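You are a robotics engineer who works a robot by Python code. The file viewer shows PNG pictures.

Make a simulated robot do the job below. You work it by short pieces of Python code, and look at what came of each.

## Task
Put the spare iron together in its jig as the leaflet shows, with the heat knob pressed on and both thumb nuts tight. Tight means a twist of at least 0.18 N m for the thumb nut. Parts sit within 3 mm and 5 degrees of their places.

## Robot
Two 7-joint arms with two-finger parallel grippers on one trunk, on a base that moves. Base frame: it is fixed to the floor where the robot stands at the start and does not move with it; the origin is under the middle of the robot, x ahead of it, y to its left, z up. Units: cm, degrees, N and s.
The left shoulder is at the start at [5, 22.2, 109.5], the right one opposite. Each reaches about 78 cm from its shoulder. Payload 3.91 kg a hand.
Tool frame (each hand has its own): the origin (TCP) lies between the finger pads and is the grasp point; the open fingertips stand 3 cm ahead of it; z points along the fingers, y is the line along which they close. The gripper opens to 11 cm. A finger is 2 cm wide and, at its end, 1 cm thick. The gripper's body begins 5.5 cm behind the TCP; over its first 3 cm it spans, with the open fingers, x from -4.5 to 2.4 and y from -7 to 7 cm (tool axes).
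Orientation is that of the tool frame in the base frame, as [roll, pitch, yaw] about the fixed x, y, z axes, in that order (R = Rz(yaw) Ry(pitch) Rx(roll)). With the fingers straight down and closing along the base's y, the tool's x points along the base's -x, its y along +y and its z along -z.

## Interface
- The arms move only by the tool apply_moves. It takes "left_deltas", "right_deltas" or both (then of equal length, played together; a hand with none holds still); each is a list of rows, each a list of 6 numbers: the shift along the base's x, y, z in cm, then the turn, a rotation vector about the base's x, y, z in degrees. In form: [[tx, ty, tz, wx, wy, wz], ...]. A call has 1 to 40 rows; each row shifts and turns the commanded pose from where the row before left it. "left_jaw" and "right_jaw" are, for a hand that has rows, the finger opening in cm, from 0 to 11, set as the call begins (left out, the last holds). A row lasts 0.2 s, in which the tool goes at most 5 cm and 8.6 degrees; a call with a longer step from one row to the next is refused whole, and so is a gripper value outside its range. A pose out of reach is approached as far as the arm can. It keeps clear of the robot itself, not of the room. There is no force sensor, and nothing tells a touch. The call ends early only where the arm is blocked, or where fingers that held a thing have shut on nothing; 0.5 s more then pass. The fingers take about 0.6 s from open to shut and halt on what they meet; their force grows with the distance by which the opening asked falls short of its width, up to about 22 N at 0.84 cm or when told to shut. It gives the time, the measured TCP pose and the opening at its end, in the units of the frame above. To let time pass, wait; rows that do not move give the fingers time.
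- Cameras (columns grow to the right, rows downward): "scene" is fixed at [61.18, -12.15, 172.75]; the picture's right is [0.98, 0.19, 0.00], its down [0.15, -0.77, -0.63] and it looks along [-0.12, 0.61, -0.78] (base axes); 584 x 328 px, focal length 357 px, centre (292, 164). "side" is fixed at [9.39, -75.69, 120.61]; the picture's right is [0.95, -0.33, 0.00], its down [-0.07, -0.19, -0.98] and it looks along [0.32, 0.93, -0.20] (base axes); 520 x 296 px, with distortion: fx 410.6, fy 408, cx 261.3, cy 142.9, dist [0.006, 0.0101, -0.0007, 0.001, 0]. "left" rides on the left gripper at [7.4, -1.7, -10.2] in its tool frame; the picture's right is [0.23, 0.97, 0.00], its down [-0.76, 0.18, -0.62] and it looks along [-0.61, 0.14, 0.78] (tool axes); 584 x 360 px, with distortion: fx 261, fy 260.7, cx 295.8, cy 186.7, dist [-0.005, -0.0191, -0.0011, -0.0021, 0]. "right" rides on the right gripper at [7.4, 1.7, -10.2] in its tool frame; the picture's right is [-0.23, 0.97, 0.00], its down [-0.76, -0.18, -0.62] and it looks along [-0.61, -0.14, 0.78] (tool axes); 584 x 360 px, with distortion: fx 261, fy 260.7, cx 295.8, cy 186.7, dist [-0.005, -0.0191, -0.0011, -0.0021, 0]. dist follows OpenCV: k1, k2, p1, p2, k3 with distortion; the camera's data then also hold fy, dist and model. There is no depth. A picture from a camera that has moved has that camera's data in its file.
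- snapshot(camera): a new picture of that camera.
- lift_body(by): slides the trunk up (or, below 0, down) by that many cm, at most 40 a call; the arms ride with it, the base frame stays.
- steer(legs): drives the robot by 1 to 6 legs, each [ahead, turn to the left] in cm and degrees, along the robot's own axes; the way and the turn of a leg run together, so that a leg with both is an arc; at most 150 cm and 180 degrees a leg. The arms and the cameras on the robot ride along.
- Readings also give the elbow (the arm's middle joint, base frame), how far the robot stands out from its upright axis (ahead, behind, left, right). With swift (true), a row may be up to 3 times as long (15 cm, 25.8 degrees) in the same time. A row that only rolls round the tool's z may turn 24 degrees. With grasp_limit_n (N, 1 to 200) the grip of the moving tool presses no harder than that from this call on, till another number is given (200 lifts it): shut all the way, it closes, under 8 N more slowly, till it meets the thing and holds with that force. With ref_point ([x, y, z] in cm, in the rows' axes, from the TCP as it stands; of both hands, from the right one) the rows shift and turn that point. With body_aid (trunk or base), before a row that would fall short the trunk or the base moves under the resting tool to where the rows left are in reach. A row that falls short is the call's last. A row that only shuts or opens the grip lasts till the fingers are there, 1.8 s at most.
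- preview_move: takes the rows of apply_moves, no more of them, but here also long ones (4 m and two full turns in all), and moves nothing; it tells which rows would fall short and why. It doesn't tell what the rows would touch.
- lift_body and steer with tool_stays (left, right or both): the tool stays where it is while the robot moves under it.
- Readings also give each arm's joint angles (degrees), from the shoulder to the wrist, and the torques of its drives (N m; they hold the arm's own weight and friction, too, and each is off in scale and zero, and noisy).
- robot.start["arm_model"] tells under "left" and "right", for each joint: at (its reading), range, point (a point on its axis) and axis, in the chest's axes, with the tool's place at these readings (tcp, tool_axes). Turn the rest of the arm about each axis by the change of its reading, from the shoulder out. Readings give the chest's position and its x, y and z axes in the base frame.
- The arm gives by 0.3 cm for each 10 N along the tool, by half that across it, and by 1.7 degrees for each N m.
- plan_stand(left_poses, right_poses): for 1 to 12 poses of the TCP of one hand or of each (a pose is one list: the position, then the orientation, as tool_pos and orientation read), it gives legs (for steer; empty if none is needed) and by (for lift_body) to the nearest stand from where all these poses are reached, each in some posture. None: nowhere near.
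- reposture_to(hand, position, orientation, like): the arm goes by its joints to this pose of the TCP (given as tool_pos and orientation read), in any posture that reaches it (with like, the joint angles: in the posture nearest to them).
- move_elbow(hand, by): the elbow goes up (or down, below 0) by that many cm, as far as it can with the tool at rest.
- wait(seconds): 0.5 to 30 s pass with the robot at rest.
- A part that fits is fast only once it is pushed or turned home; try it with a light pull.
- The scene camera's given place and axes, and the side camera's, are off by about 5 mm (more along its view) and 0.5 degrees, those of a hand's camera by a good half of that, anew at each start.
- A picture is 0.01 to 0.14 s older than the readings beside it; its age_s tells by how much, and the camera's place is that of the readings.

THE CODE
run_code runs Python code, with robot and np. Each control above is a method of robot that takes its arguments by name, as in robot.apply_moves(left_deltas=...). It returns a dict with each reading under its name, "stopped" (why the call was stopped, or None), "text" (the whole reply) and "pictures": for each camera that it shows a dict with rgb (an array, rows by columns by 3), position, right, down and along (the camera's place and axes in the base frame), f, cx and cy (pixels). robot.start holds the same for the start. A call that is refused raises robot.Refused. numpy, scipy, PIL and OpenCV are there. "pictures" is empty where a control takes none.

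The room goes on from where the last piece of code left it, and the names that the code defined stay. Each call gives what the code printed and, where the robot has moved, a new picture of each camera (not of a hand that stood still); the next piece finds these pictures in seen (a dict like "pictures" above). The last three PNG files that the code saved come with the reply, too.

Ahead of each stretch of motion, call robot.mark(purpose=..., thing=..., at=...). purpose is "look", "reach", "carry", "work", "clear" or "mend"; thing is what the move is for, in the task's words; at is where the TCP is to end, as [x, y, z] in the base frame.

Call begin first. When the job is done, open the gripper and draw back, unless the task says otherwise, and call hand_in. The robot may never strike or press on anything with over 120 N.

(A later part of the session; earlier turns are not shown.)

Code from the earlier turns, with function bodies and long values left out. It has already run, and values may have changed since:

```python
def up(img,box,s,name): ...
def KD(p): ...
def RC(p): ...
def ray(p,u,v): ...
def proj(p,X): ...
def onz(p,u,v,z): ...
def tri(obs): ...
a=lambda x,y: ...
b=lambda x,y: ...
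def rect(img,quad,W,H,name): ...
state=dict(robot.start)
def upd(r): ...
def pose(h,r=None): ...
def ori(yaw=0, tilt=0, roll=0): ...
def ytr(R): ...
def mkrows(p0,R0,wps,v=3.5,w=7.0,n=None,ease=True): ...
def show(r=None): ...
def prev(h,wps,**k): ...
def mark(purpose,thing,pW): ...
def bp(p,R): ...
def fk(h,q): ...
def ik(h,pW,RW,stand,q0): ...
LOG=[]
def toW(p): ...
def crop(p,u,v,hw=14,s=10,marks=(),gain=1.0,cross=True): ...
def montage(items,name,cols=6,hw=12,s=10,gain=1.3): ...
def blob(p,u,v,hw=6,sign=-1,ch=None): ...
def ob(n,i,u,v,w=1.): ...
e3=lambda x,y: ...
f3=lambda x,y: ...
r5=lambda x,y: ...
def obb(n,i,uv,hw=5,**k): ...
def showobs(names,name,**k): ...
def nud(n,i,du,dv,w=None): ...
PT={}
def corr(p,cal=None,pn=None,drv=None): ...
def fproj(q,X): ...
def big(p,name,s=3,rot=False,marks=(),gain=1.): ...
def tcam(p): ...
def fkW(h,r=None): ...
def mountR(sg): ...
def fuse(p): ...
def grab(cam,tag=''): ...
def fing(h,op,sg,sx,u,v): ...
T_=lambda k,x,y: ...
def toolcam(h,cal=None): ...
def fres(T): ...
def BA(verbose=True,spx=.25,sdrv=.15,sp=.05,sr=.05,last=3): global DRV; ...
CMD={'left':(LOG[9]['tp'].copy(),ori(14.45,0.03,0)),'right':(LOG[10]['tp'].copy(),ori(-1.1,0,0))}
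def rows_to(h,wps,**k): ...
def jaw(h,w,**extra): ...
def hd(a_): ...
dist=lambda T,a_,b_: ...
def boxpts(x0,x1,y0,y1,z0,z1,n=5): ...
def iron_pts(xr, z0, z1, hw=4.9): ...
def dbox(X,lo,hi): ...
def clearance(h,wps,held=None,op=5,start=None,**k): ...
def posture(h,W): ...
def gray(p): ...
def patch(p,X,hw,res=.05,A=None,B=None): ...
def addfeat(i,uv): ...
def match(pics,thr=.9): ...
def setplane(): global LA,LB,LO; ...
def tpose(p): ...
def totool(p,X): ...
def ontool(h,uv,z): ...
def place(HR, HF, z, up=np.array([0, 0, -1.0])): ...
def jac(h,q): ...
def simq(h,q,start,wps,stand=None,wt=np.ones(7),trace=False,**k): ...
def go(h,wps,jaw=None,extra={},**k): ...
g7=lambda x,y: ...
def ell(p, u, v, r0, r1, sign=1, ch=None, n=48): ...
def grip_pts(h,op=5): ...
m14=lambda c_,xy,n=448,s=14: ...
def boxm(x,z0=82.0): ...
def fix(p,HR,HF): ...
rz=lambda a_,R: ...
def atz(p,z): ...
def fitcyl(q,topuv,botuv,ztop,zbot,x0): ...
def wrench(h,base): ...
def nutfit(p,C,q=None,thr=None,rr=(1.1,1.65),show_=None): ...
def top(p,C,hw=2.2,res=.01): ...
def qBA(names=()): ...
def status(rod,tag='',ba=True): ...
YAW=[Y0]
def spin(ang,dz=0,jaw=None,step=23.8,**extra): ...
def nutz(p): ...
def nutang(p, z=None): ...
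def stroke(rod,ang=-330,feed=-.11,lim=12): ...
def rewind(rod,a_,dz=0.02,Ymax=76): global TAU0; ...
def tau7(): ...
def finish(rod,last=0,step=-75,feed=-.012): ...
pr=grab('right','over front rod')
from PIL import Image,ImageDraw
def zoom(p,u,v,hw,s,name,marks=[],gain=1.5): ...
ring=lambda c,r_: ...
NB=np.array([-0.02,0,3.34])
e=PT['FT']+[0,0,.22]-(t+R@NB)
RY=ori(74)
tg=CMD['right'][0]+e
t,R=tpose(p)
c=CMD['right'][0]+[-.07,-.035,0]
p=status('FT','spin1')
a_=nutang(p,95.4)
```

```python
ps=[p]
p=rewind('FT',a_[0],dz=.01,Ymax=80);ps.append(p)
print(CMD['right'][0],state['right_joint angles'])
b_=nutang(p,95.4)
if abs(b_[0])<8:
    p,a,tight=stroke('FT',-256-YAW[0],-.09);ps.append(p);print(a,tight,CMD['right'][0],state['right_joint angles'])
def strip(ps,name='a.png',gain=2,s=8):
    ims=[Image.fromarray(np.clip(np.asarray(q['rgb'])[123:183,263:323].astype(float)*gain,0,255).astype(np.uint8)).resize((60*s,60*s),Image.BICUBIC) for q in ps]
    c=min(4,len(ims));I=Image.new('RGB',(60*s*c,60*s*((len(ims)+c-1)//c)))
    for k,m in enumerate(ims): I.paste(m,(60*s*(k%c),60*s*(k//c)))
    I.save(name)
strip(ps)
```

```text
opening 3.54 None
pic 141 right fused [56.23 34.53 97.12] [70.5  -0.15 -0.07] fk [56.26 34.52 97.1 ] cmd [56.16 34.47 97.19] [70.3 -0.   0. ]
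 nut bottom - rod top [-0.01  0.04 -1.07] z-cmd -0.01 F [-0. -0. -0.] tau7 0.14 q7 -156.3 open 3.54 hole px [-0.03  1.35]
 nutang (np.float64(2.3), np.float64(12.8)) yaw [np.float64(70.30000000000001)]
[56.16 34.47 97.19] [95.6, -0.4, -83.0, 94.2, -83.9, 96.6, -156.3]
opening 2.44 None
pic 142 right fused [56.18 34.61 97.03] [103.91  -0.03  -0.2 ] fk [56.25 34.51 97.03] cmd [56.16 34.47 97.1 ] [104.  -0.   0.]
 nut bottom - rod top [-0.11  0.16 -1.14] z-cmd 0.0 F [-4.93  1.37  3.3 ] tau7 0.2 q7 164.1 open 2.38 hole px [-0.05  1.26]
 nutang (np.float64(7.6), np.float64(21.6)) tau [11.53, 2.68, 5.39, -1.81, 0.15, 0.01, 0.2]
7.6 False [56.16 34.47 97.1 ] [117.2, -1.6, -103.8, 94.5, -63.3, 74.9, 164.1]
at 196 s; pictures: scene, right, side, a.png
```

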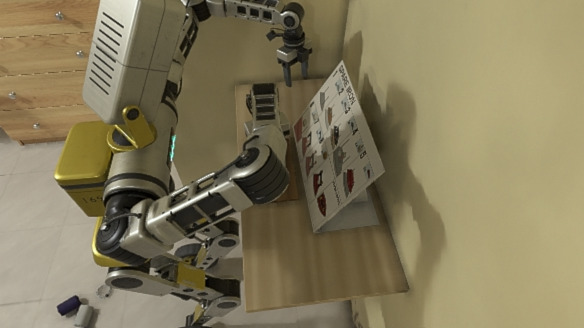

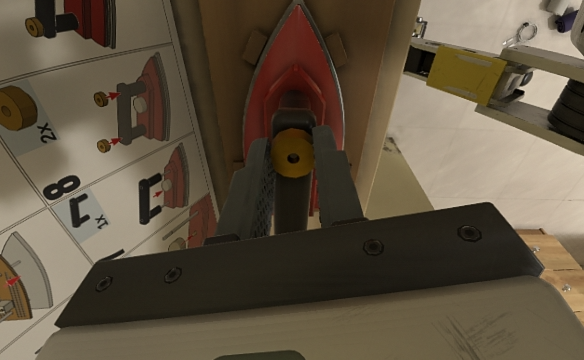

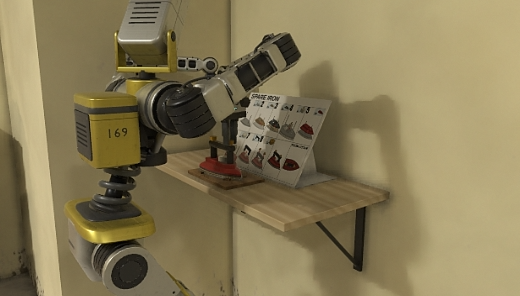

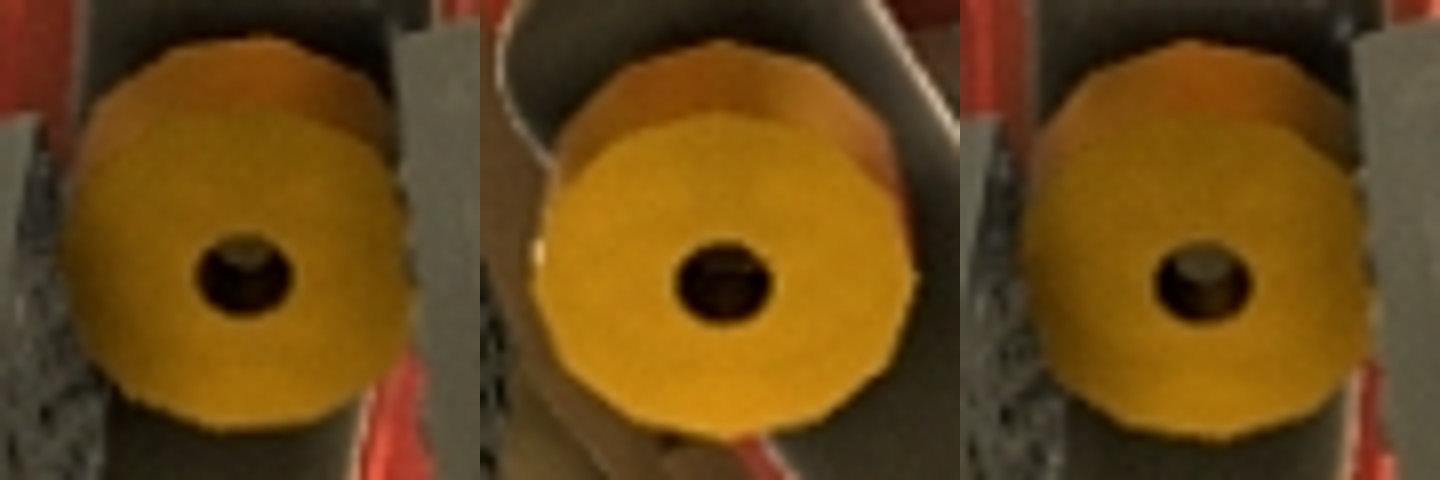

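```python
ends=[ps[0],ps[2]]
for k in range(2):
    p=rewind('FT',a,dz=.01,Ymax=82)
    b_=nutang(p,95.25)
    if abs(b_[0])>9: print('not square');break
    p,a,tight=stroke('FT',-256-YAW[0],-.09);ends.append(p);print(a,tight,CMD['right'][0],state['right_joint angles'])
    if tight: break
strip(ends)
```

```text
opening 3.55 None
pic 143 right fused [56.12 34.51 96.95] [81.88 -0.08  0.08] fk [56.2  34.51 96.93] cmd [56.16 34.47 97.11] [81.6 -0.   0. ]
 nut bottom - rod top [-0.09 -0.03 -1.26] z-cmd -0.13 F [-0. -0. -0.] tau7 0.16 q7 -167.6 open 3.55 hole px [-0.42  2.9 ]
 nutang (np.float64(-1.4), np.float64(20.4)) yaw [np.float64(81.60000000000002)]
opening 2.55 None
pic 144 right fused [56.2  34.52 96.95] [104.03  -0.1   -0.13] fk [56.23 34.56 96.97] cmd [56.16 34.47 97.02] [104.  -0.   0.]
 nut bottom - rod top [-0.12  0.08 -1.31] z-cmd -0.08 F [-4.87  0.12  4.21] tau7 0.19 q7 164.4 open 2.55 hole px [0.04 2.96]
 nutang (np.float64(-0.3), np.float64(13.9)) tau [11.12, 2.54, 5.74, -1.84, 0.08, -0.08, 0.19]
-0.3 False [56.16 34.47 97.02] [116.6, -1.6, -103.8, 94.6, -63.9, 74.9, 164.4]
opening 3.65 None
pic 145 right fused [56.23 34.52 96.91] [74.13 -0.1  -0.13] fk [56.24 34.54 96.89] cmd [56.16 34.47 97.03] [73.7 -0.   0. ]
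 nut bottom - rod top [-0.02  0.01 -1.35] z-cmd -0.13 F [-0. -0. -0.] tau7 0.05 q7 -159.9 open 3.65 hole px [0.5  2.66]
 nutang (np.float64(-0.3), np.float64(13.8)) yaw [np.float64(73.69999999999999)]
opening 2.48 None
pic 146 right fused [56.21 34.62 96.73] [103.74  -0.41  -0.27] fk [56.23 34.6  96.85] cmd [56.16 34.47 96.94] [104.  -0.   0.]
 nut bottom - rod top [-0.07  0.08 -1.46] z-cmd -0.15 F [-3.63  1.65  3.24] tau7 0.17 q7 165.3 open 2.43 hole px [-0.02  2.46]
 nutang (np.float64(-0.3), np.float64(13.5)) tau [11.86, 1.84, 5.52, -1.51, 0.17, 0.04, 0.17]
-0.3 False [56.16 34.47 96.94] [115.1, -1.5, -102.5, 94.5, -65.6, 76.4, 165.3]
at 212 s; pictures: scene, side, a.png
```

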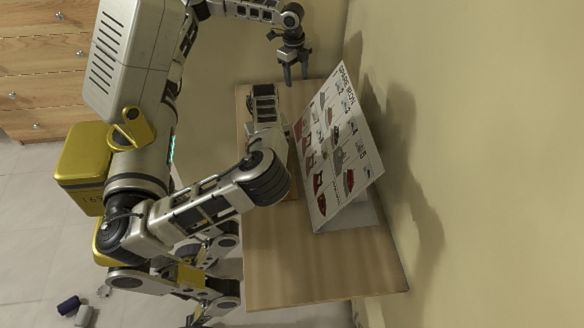

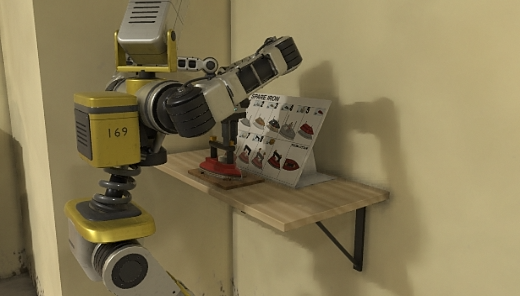

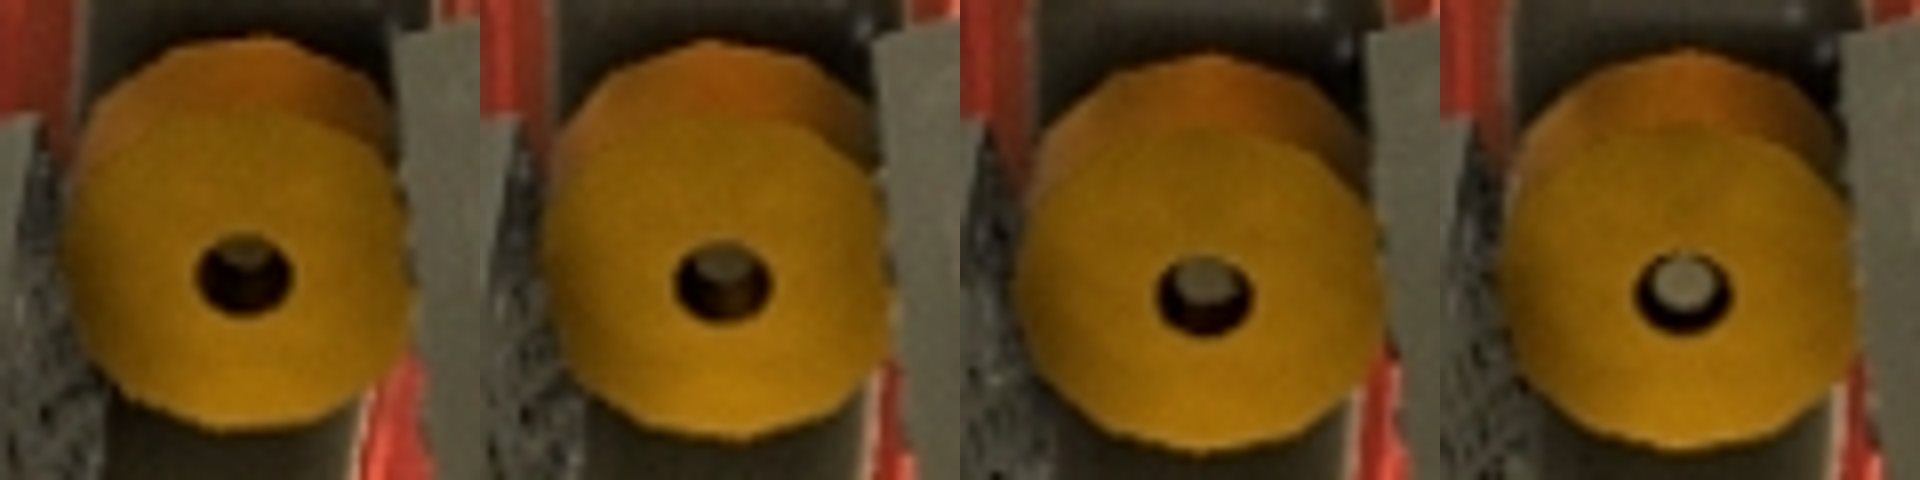

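```python
for i in range(108,134):
    q=LOG[i]
    print(i,q.get('cam'),q.get('tag'),np.round(ytr(q['tR'])[0],0) if 'tR' in q else '', np.round(tpose(q)[0],2) if q.get('cam')=='right' else '')
```

```text
108 right back2 70.0 [56.32 44.82 97.14]
109 left seeN -52.0 
110 right spin 105.0 [56.27 44.91 97.07]
111 right back 68.0 [56.28 44.81 97.03]
112 left seeN -52.0 
113 right spin 105.0 [56.23 44.96 96.94]
114 right back 53.0 [56.26 44.83 96.85]
115 left seeN -52.0 
116 right spin 105.0 [56.3  44.9  96.96]
117 left seeN -52.0 
118 right back 75.0 [56.3  44.88 96.91]
119 left seeN -52.0 
120 right fin 9.0 [56.3  44.89 96.82]
121 left seeN -52.0 
122 right fin -66.0 [56.33 44.91 96.83]
123 right fin -141.0 [56.26 44.89 96.78]
124 left seeN -52.0 
125 right tight -151.0 [56.3  44.92 96.86]
126 right tight -161.0 [56.31 44.91 96.88]
127 right tight -170.0 [56.34 44.92 96.87]
128 left seeN -52.0 
129 right tight -174.0 [56.33 44.94 96.91]
130 right tight -178.0 [56.37 44.93 96.9 ]
131 left seeN -52.0 
132 right relN1 -179.0 [56.31 44.93 96.9 ]
133 right hoverN2 -52.0 [54.65  0.8  87.41]
at 212 s; pictures: none, as the robot has not moved
```

```python
strip([LOG[110],LOG[113],LOG[116],LOG[130]]+ends)
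```

```text
at 212 s; pictures: a.png
```

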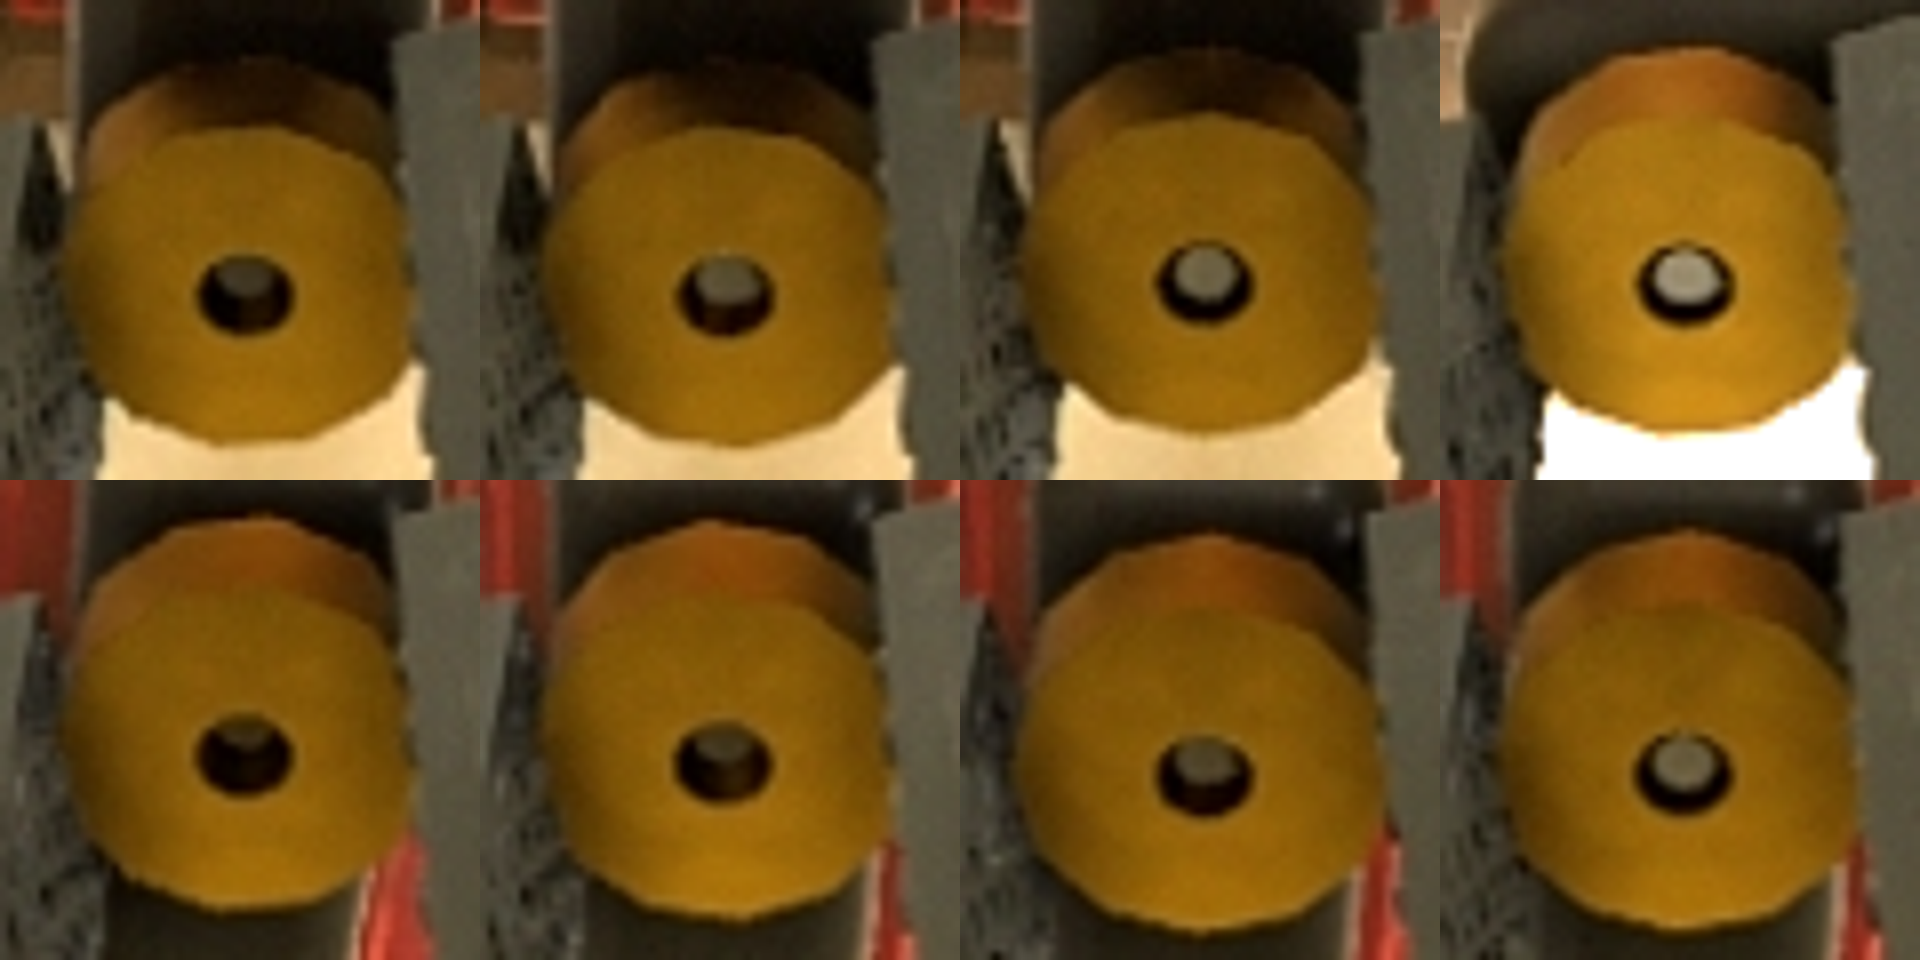

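```python
p=rewind('FT',a,dz=.07,Ymax=80)
b_=nutang(p,95.1);print(b_,tpose(p)[0])
jaw('right',0,grasp_limit_n=12)
p,a,tight=finish('FT',b_[0],step=-75)
print(a,tight,YAW,CMD['right'][0])
strip([ends[-1],p])
```

```text
opening 3.62 None
pic 147 right fused [56.38 34.71 96.91] [73.61  0.37 -0.29] fk [56.33 34.73 96.96] cmd [56.16 34.47 97.01] [73.7 -0.   0. ]
 nut bottom - rod top [ 0.13  0.18 -1.34] z-cmd -0.11 F [-0. -0. -0.] tau7 -0.02 q7 -159.4 open 3.58 hole px [-1.59  0.65]
 nutang (np.float64(-2.2), np.float64(11.3)) yaw [np.float64(73.69999999999999)]
(np.float64(-2.6), np.float64(11.0)) [56.32 34.66 96.9 ]
opening 0.0 None
pic 148 right fused [56.5  34.43 96.87] [-1.18  0.15 -0.55] fk [56.47 34.49 96.93] cmd [56.16 34.47 97.  ] [-1.3 -0.   0. ]
 nut bottom - rod top [ 0.36 -0.15 -1.39] z-cmd -0.14 F [ 1.94 -8.82  0.98] tau7 0.18 q7 -85.4 open 0.0 hole px [-1.75 -5.07]
   yaw -1.3 meas -1.18 nutang (np.float64(-10.0), np.float64(19.0)) TAU7 0.18
pic 149 right fused [56.43 34.33 96.83] [-76.41   0.24   0.23] fk [56.51 34.39 96.88] cmd [56.16 34.47 96.99] [-76.3  -0.    0. ]
 nut bottom - rod top [ 0.31 -0.15 -1.39] z-cmd -0.13 F [ 0.04 -8.67  1.76] tau7 0.12 q7 -10.6 open 0.0 hole px [-1.91  5.51]
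   yaw -76.3 meas -76.41 nutang (np.float64(-11.9), np.float64(1.8)) TAU7 0.12
pic 150 right fused [56.47 34.3  96.91] [-150.93   -0.42    0.65] fk [56.48 34.4  96.96] cmd [56.16 34.47 96.97] [-151.3   -0.     0. ]
 nut bottom - rod top [ 0.27 -0.25 -1.33] z-cmd -0.06 F [ -0.53 -11.39   0.83] tau7 0.21 q7 63.0 open 0.0 hole px [-0.52 -0.42]
   yaw -151.3 meas -150.93 nutang (np.float64(-0.5), np.float64(28.6)) TAU7 0.21
-0.5 True [np.float64(-151.3)] [56.16 34.47 96.97]
at 221 s; pictures: scene, right, side, a.png
```

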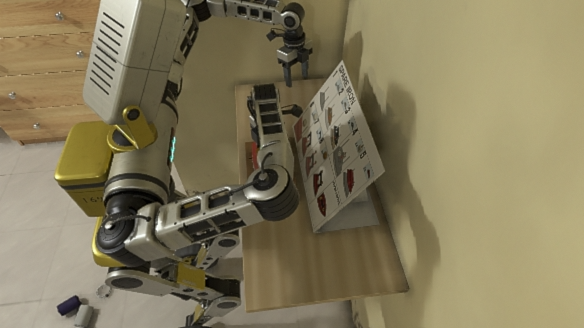

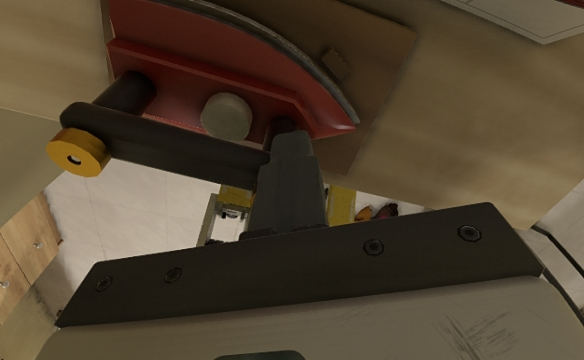

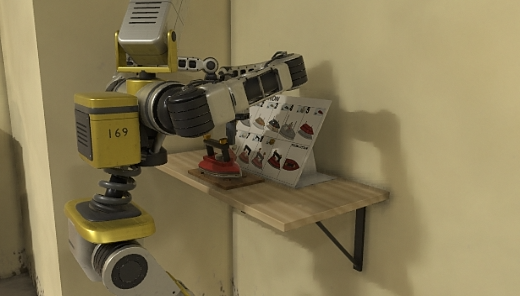

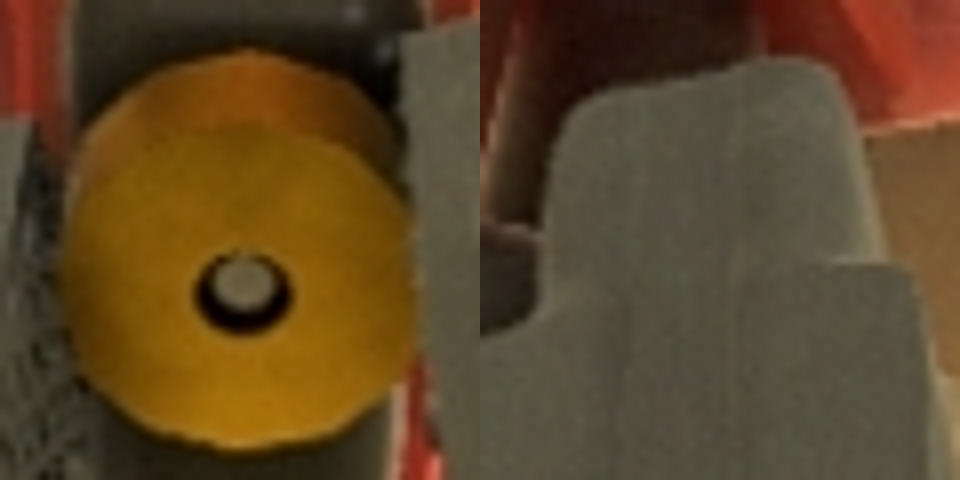

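```python
I=Image.new('RGB',(584*2*2,360*2*2))
for k,i in enumerate([147,148,149,150]):
    m=Image.fromarray(np.clip(np.asarray(LOG[i]['rgb']).astype(float)*1.6,0,255).astype(np.uint8)).resize((584*2,720),Image.BICUBIC);I.paste(m,(584*2*(k%2),720*(k//2)))
I.save('a.png')
ps_=grab('side','mishap');pl=grab('left','mishap')
zoom(ps_,222,150,40,14,'b.png',gain=1.6)
big(pl,'c.png',gain=1.5)
print(state['right_joint torques'],state['right_opening'])
```

```text
pic 151 side
pic 152 left fused [68.04 63.09 99.89] [-51.73   5.81  -0.04] fk [68.05 63.16 99.97] cmd [ 68.  63. 100.] [-52.   6.   0.]
[11.3, -1.68, 9.03, -0.45, 1.22, -1.26, 0.21] 0.0
at 221 s; pictures: b.png, c.png
```

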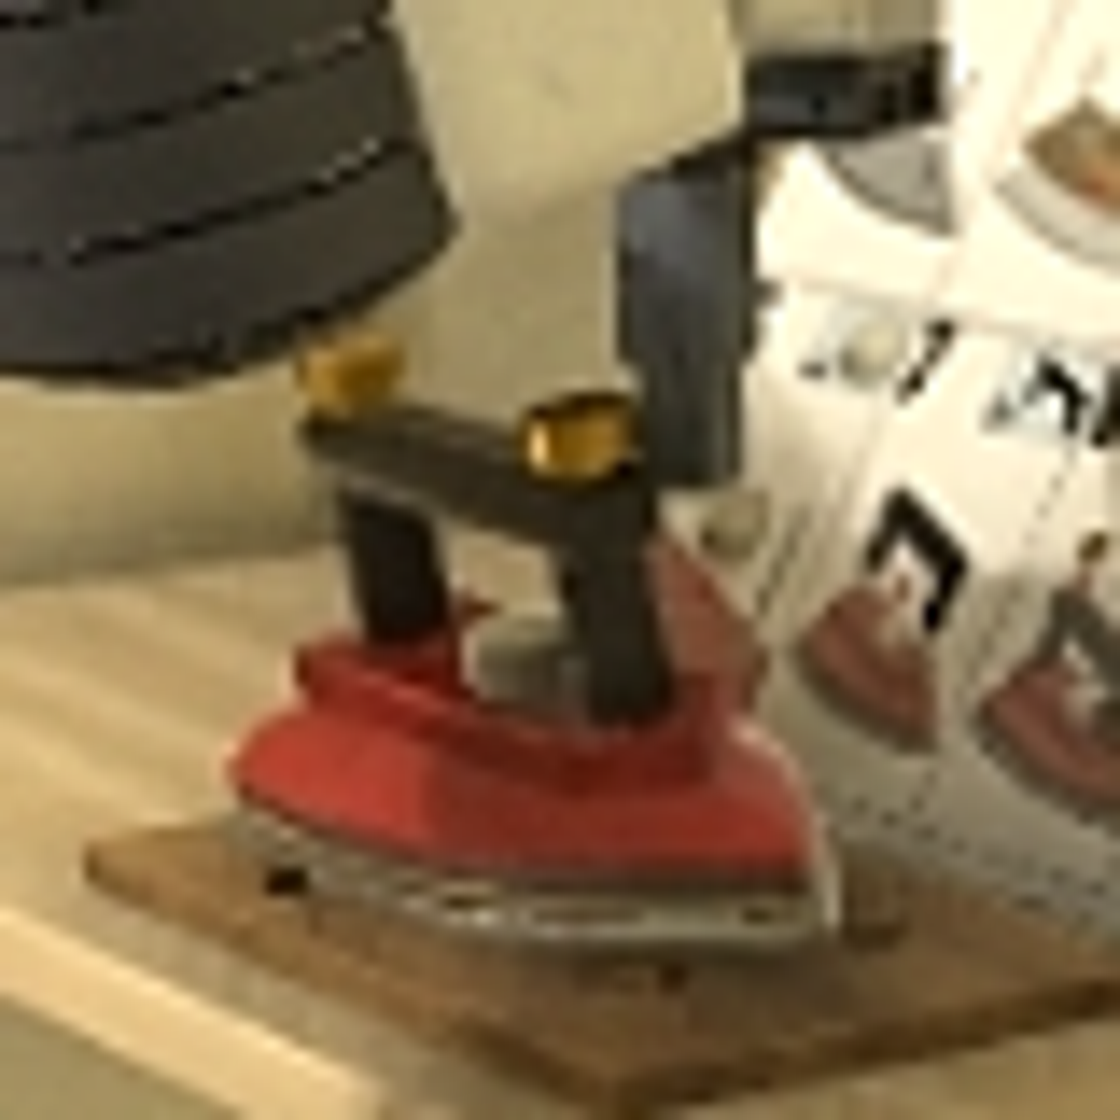

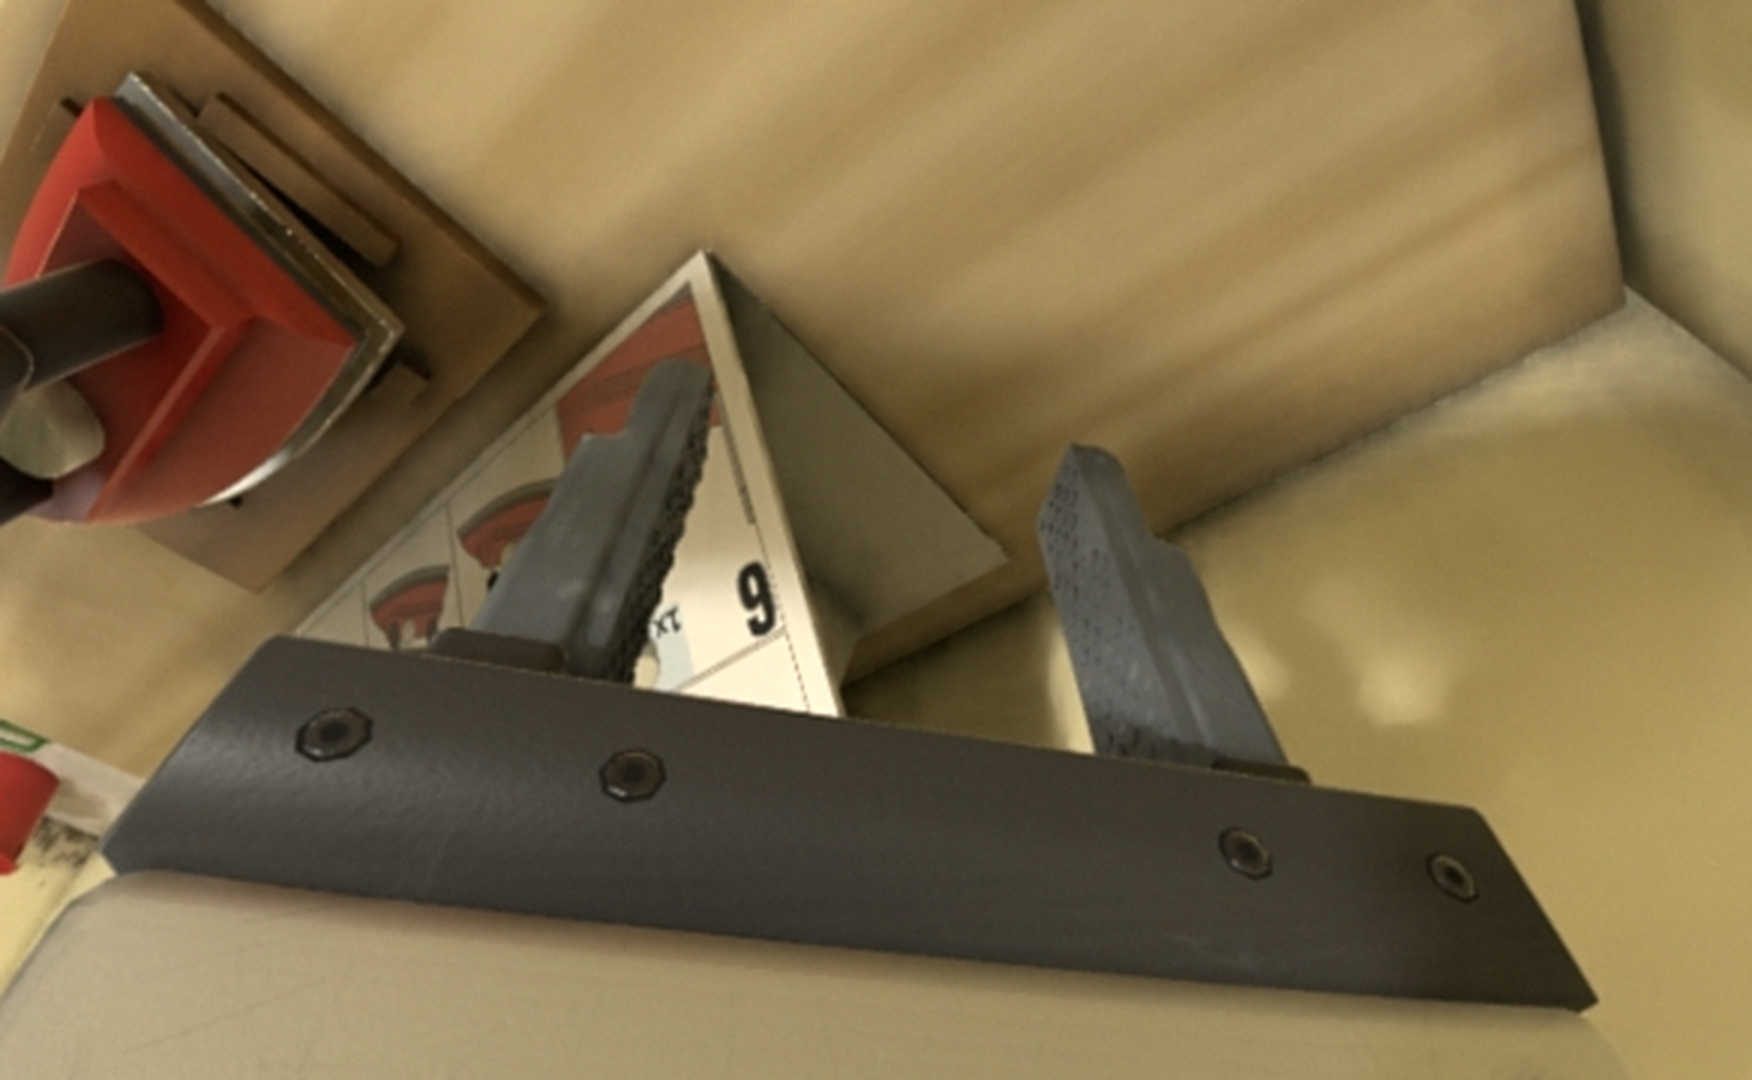

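```python
I=Image.new('RGB',(876*2,540*2))
for k,i in enumerate([147,148,149,150]):
    m=Image.fromarray(np.clip(np.asarray(LOG[i]['rgb']).astype(float)*1.6,0,255).astype(np.uint8)).resize((876,540),Image.BICUBIC);I.paste(m,(876*(k%2),540*(k//2)))
I.save('a.png')
I=Image.new('RGB',(876*2,540*2))
for k,i in enumerate([145,147,144,146]):
    m=Image.fromarray(np.clip(np.asarray(LOG[i]['rgb']).astype(float)*1.6,0,255).astype(np.uint8)).resize((876,540),Image.BICUBIC);I.paste(m,(876*(k%2),540*(k//2)))
I.save('b.png')
```

```text
at 221 s; pictures: a.png, b.png
```

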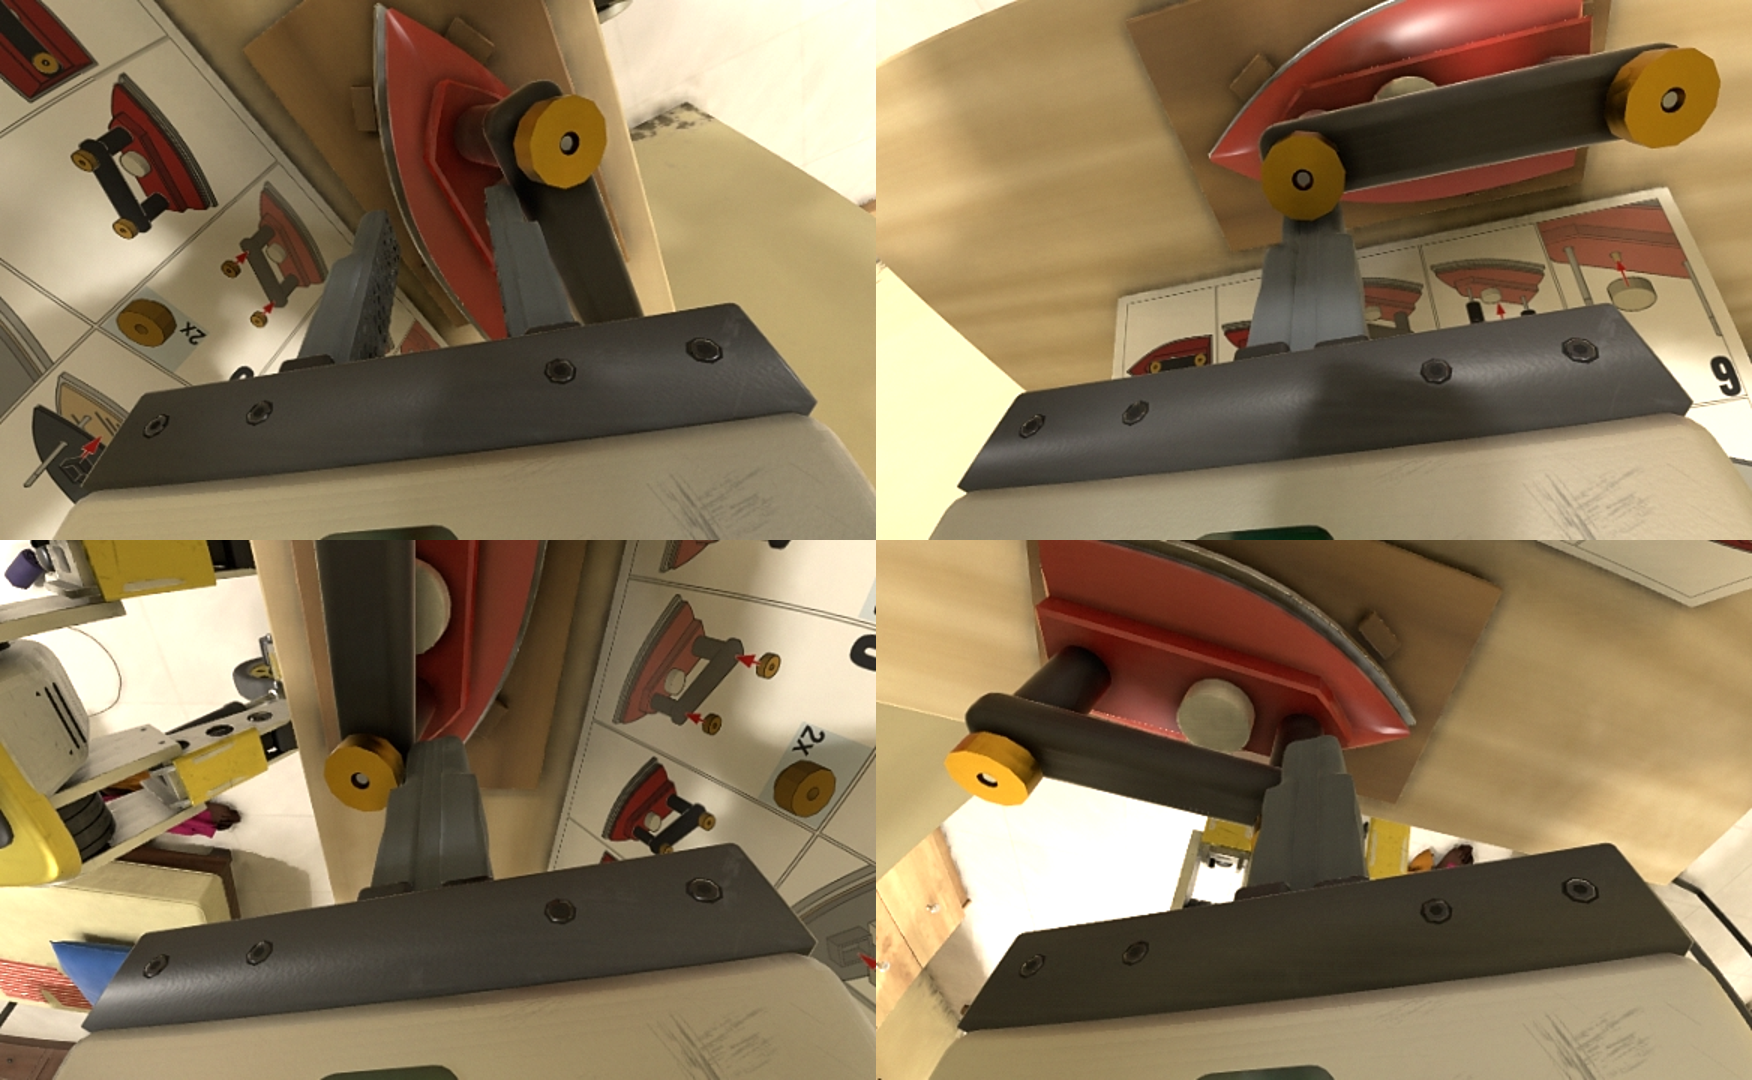

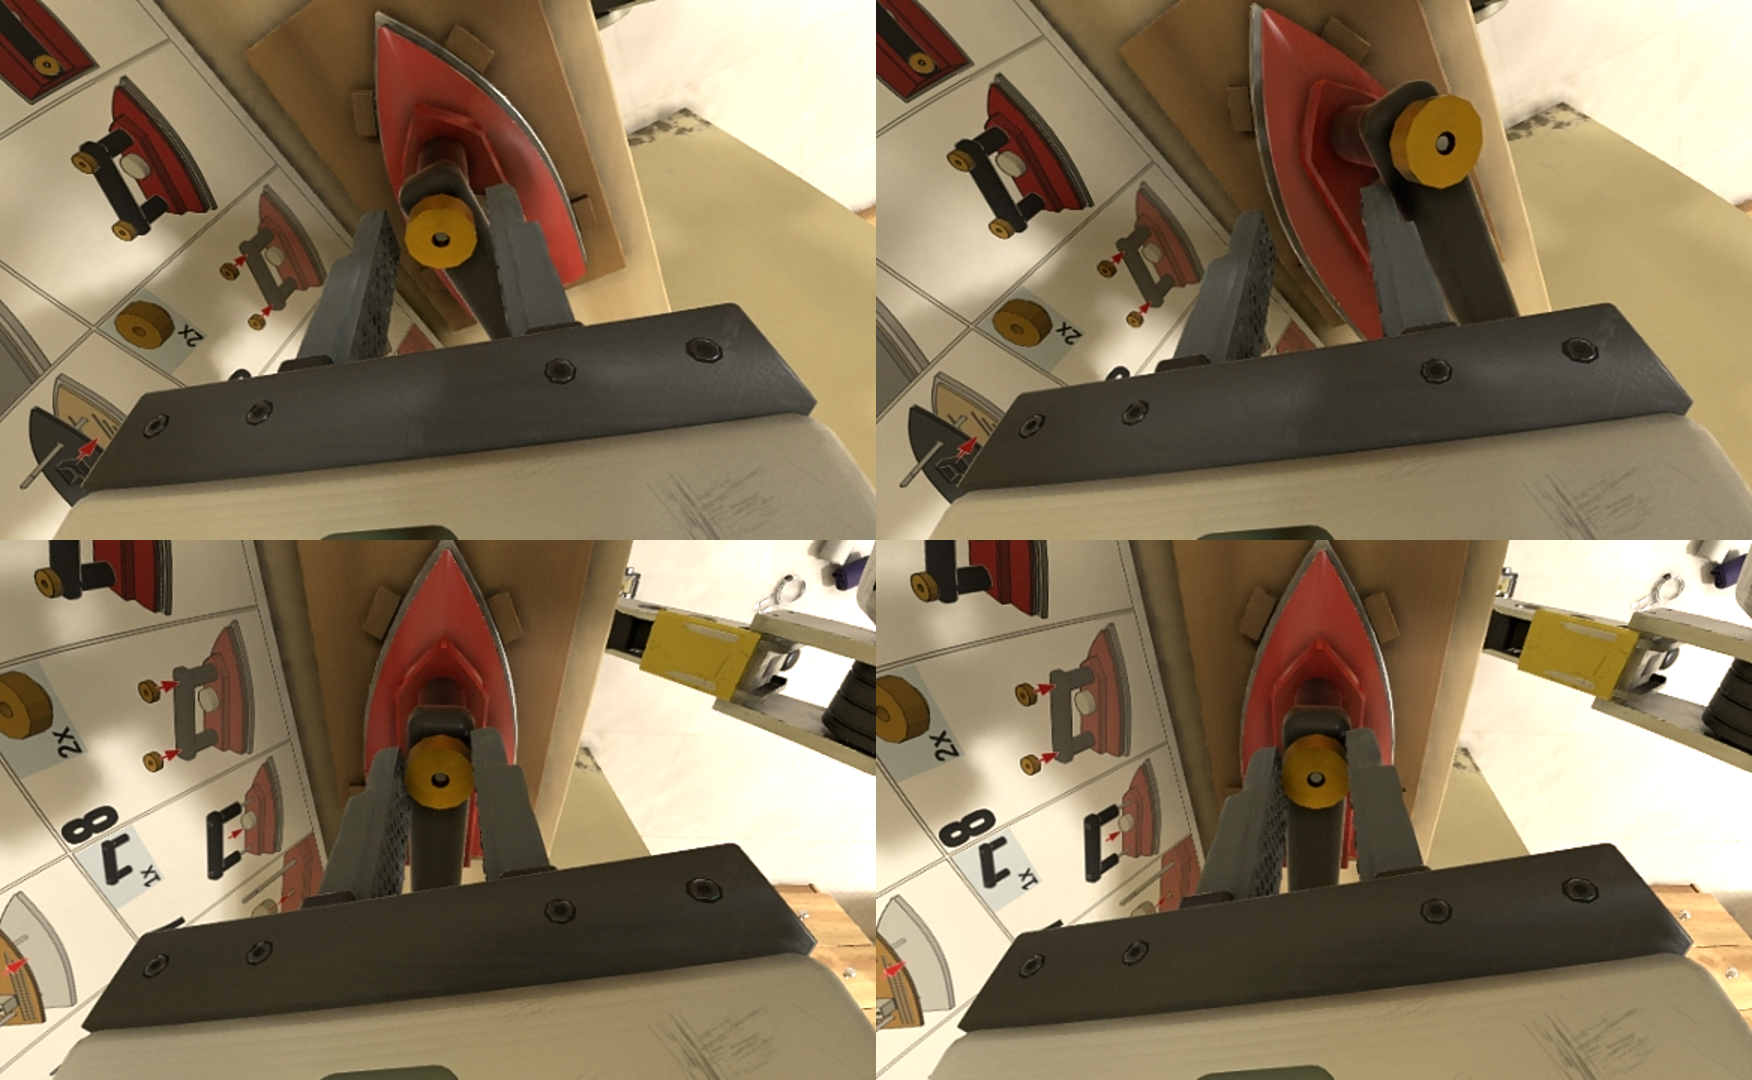

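```python
c,Rc_=CMD['right']
tg=c+[3.3,0,0.1]
clearance('right',[(tg,Rc_)],op=0,v=.3)
mark('mend','iron',tg)
r=go('right',[(tg,Rc_)],v=.3)
print(state['right_joint torques'])
pr=grab('right','letdown');pl=grab('left','letdown');ps_=grab('side','letdown')
zoom(ps_,222,150,40,14,'b.png',gain=1.6)
def pair(A,B,box,s,name,gain=1.5):
    x0,y0,x1,y1=box;w=(x1-x0)*s;h=(y1-y0)*s;I=Image.new('RGB',(2*w,h))
    for k,q in enumerate([A,B]): I.paste(Image.fromarray(np.clip(np.asarray(q['rgb'])[y0:y1,x0:x1].astype(float)*gain,0,255).astype(np.uint8)).resize((w,h),Image.BICUBIC),(k*w,0))
    I.save(name)
pair(LOG[131],pl,(0,0,190,200),5,'c.png')
big(pr,'a.png',gain=1.6)
```

```text
13 rows {'leaf': (8.9, 12), 'wallB': (17.8, 12), 'wallL': (41.2, 0), 'rodF': (0.0, 0), 'rodR': (8.1, 0), 'red': (6.3, 3), 'handle': (0.3, 0), 'jig': (9.0, 3), 'other': (16.3, 12)}
[12.66, 1.73, 7.49, -1.39, -0.07, 0.0, 0.11]
pic 153 right fused [59.5  34.54 96.9 ] [-150.98   -0.26   -0.03] fk [59.42 34.63 96.86] cmd [59.46 34.47 97.07] [-151.3   -0.     0. ]
pic 154 left fused [68.   63.12 99.87] [-51.74   5.87  -0.02] fk [67.99 63.19 99.85] cmd [ 68.  63. 100.] [-52.   6.   0.]
pic 155 side
at 224 s; pictures: scene, right, side, b.png, c.png, a.png
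```

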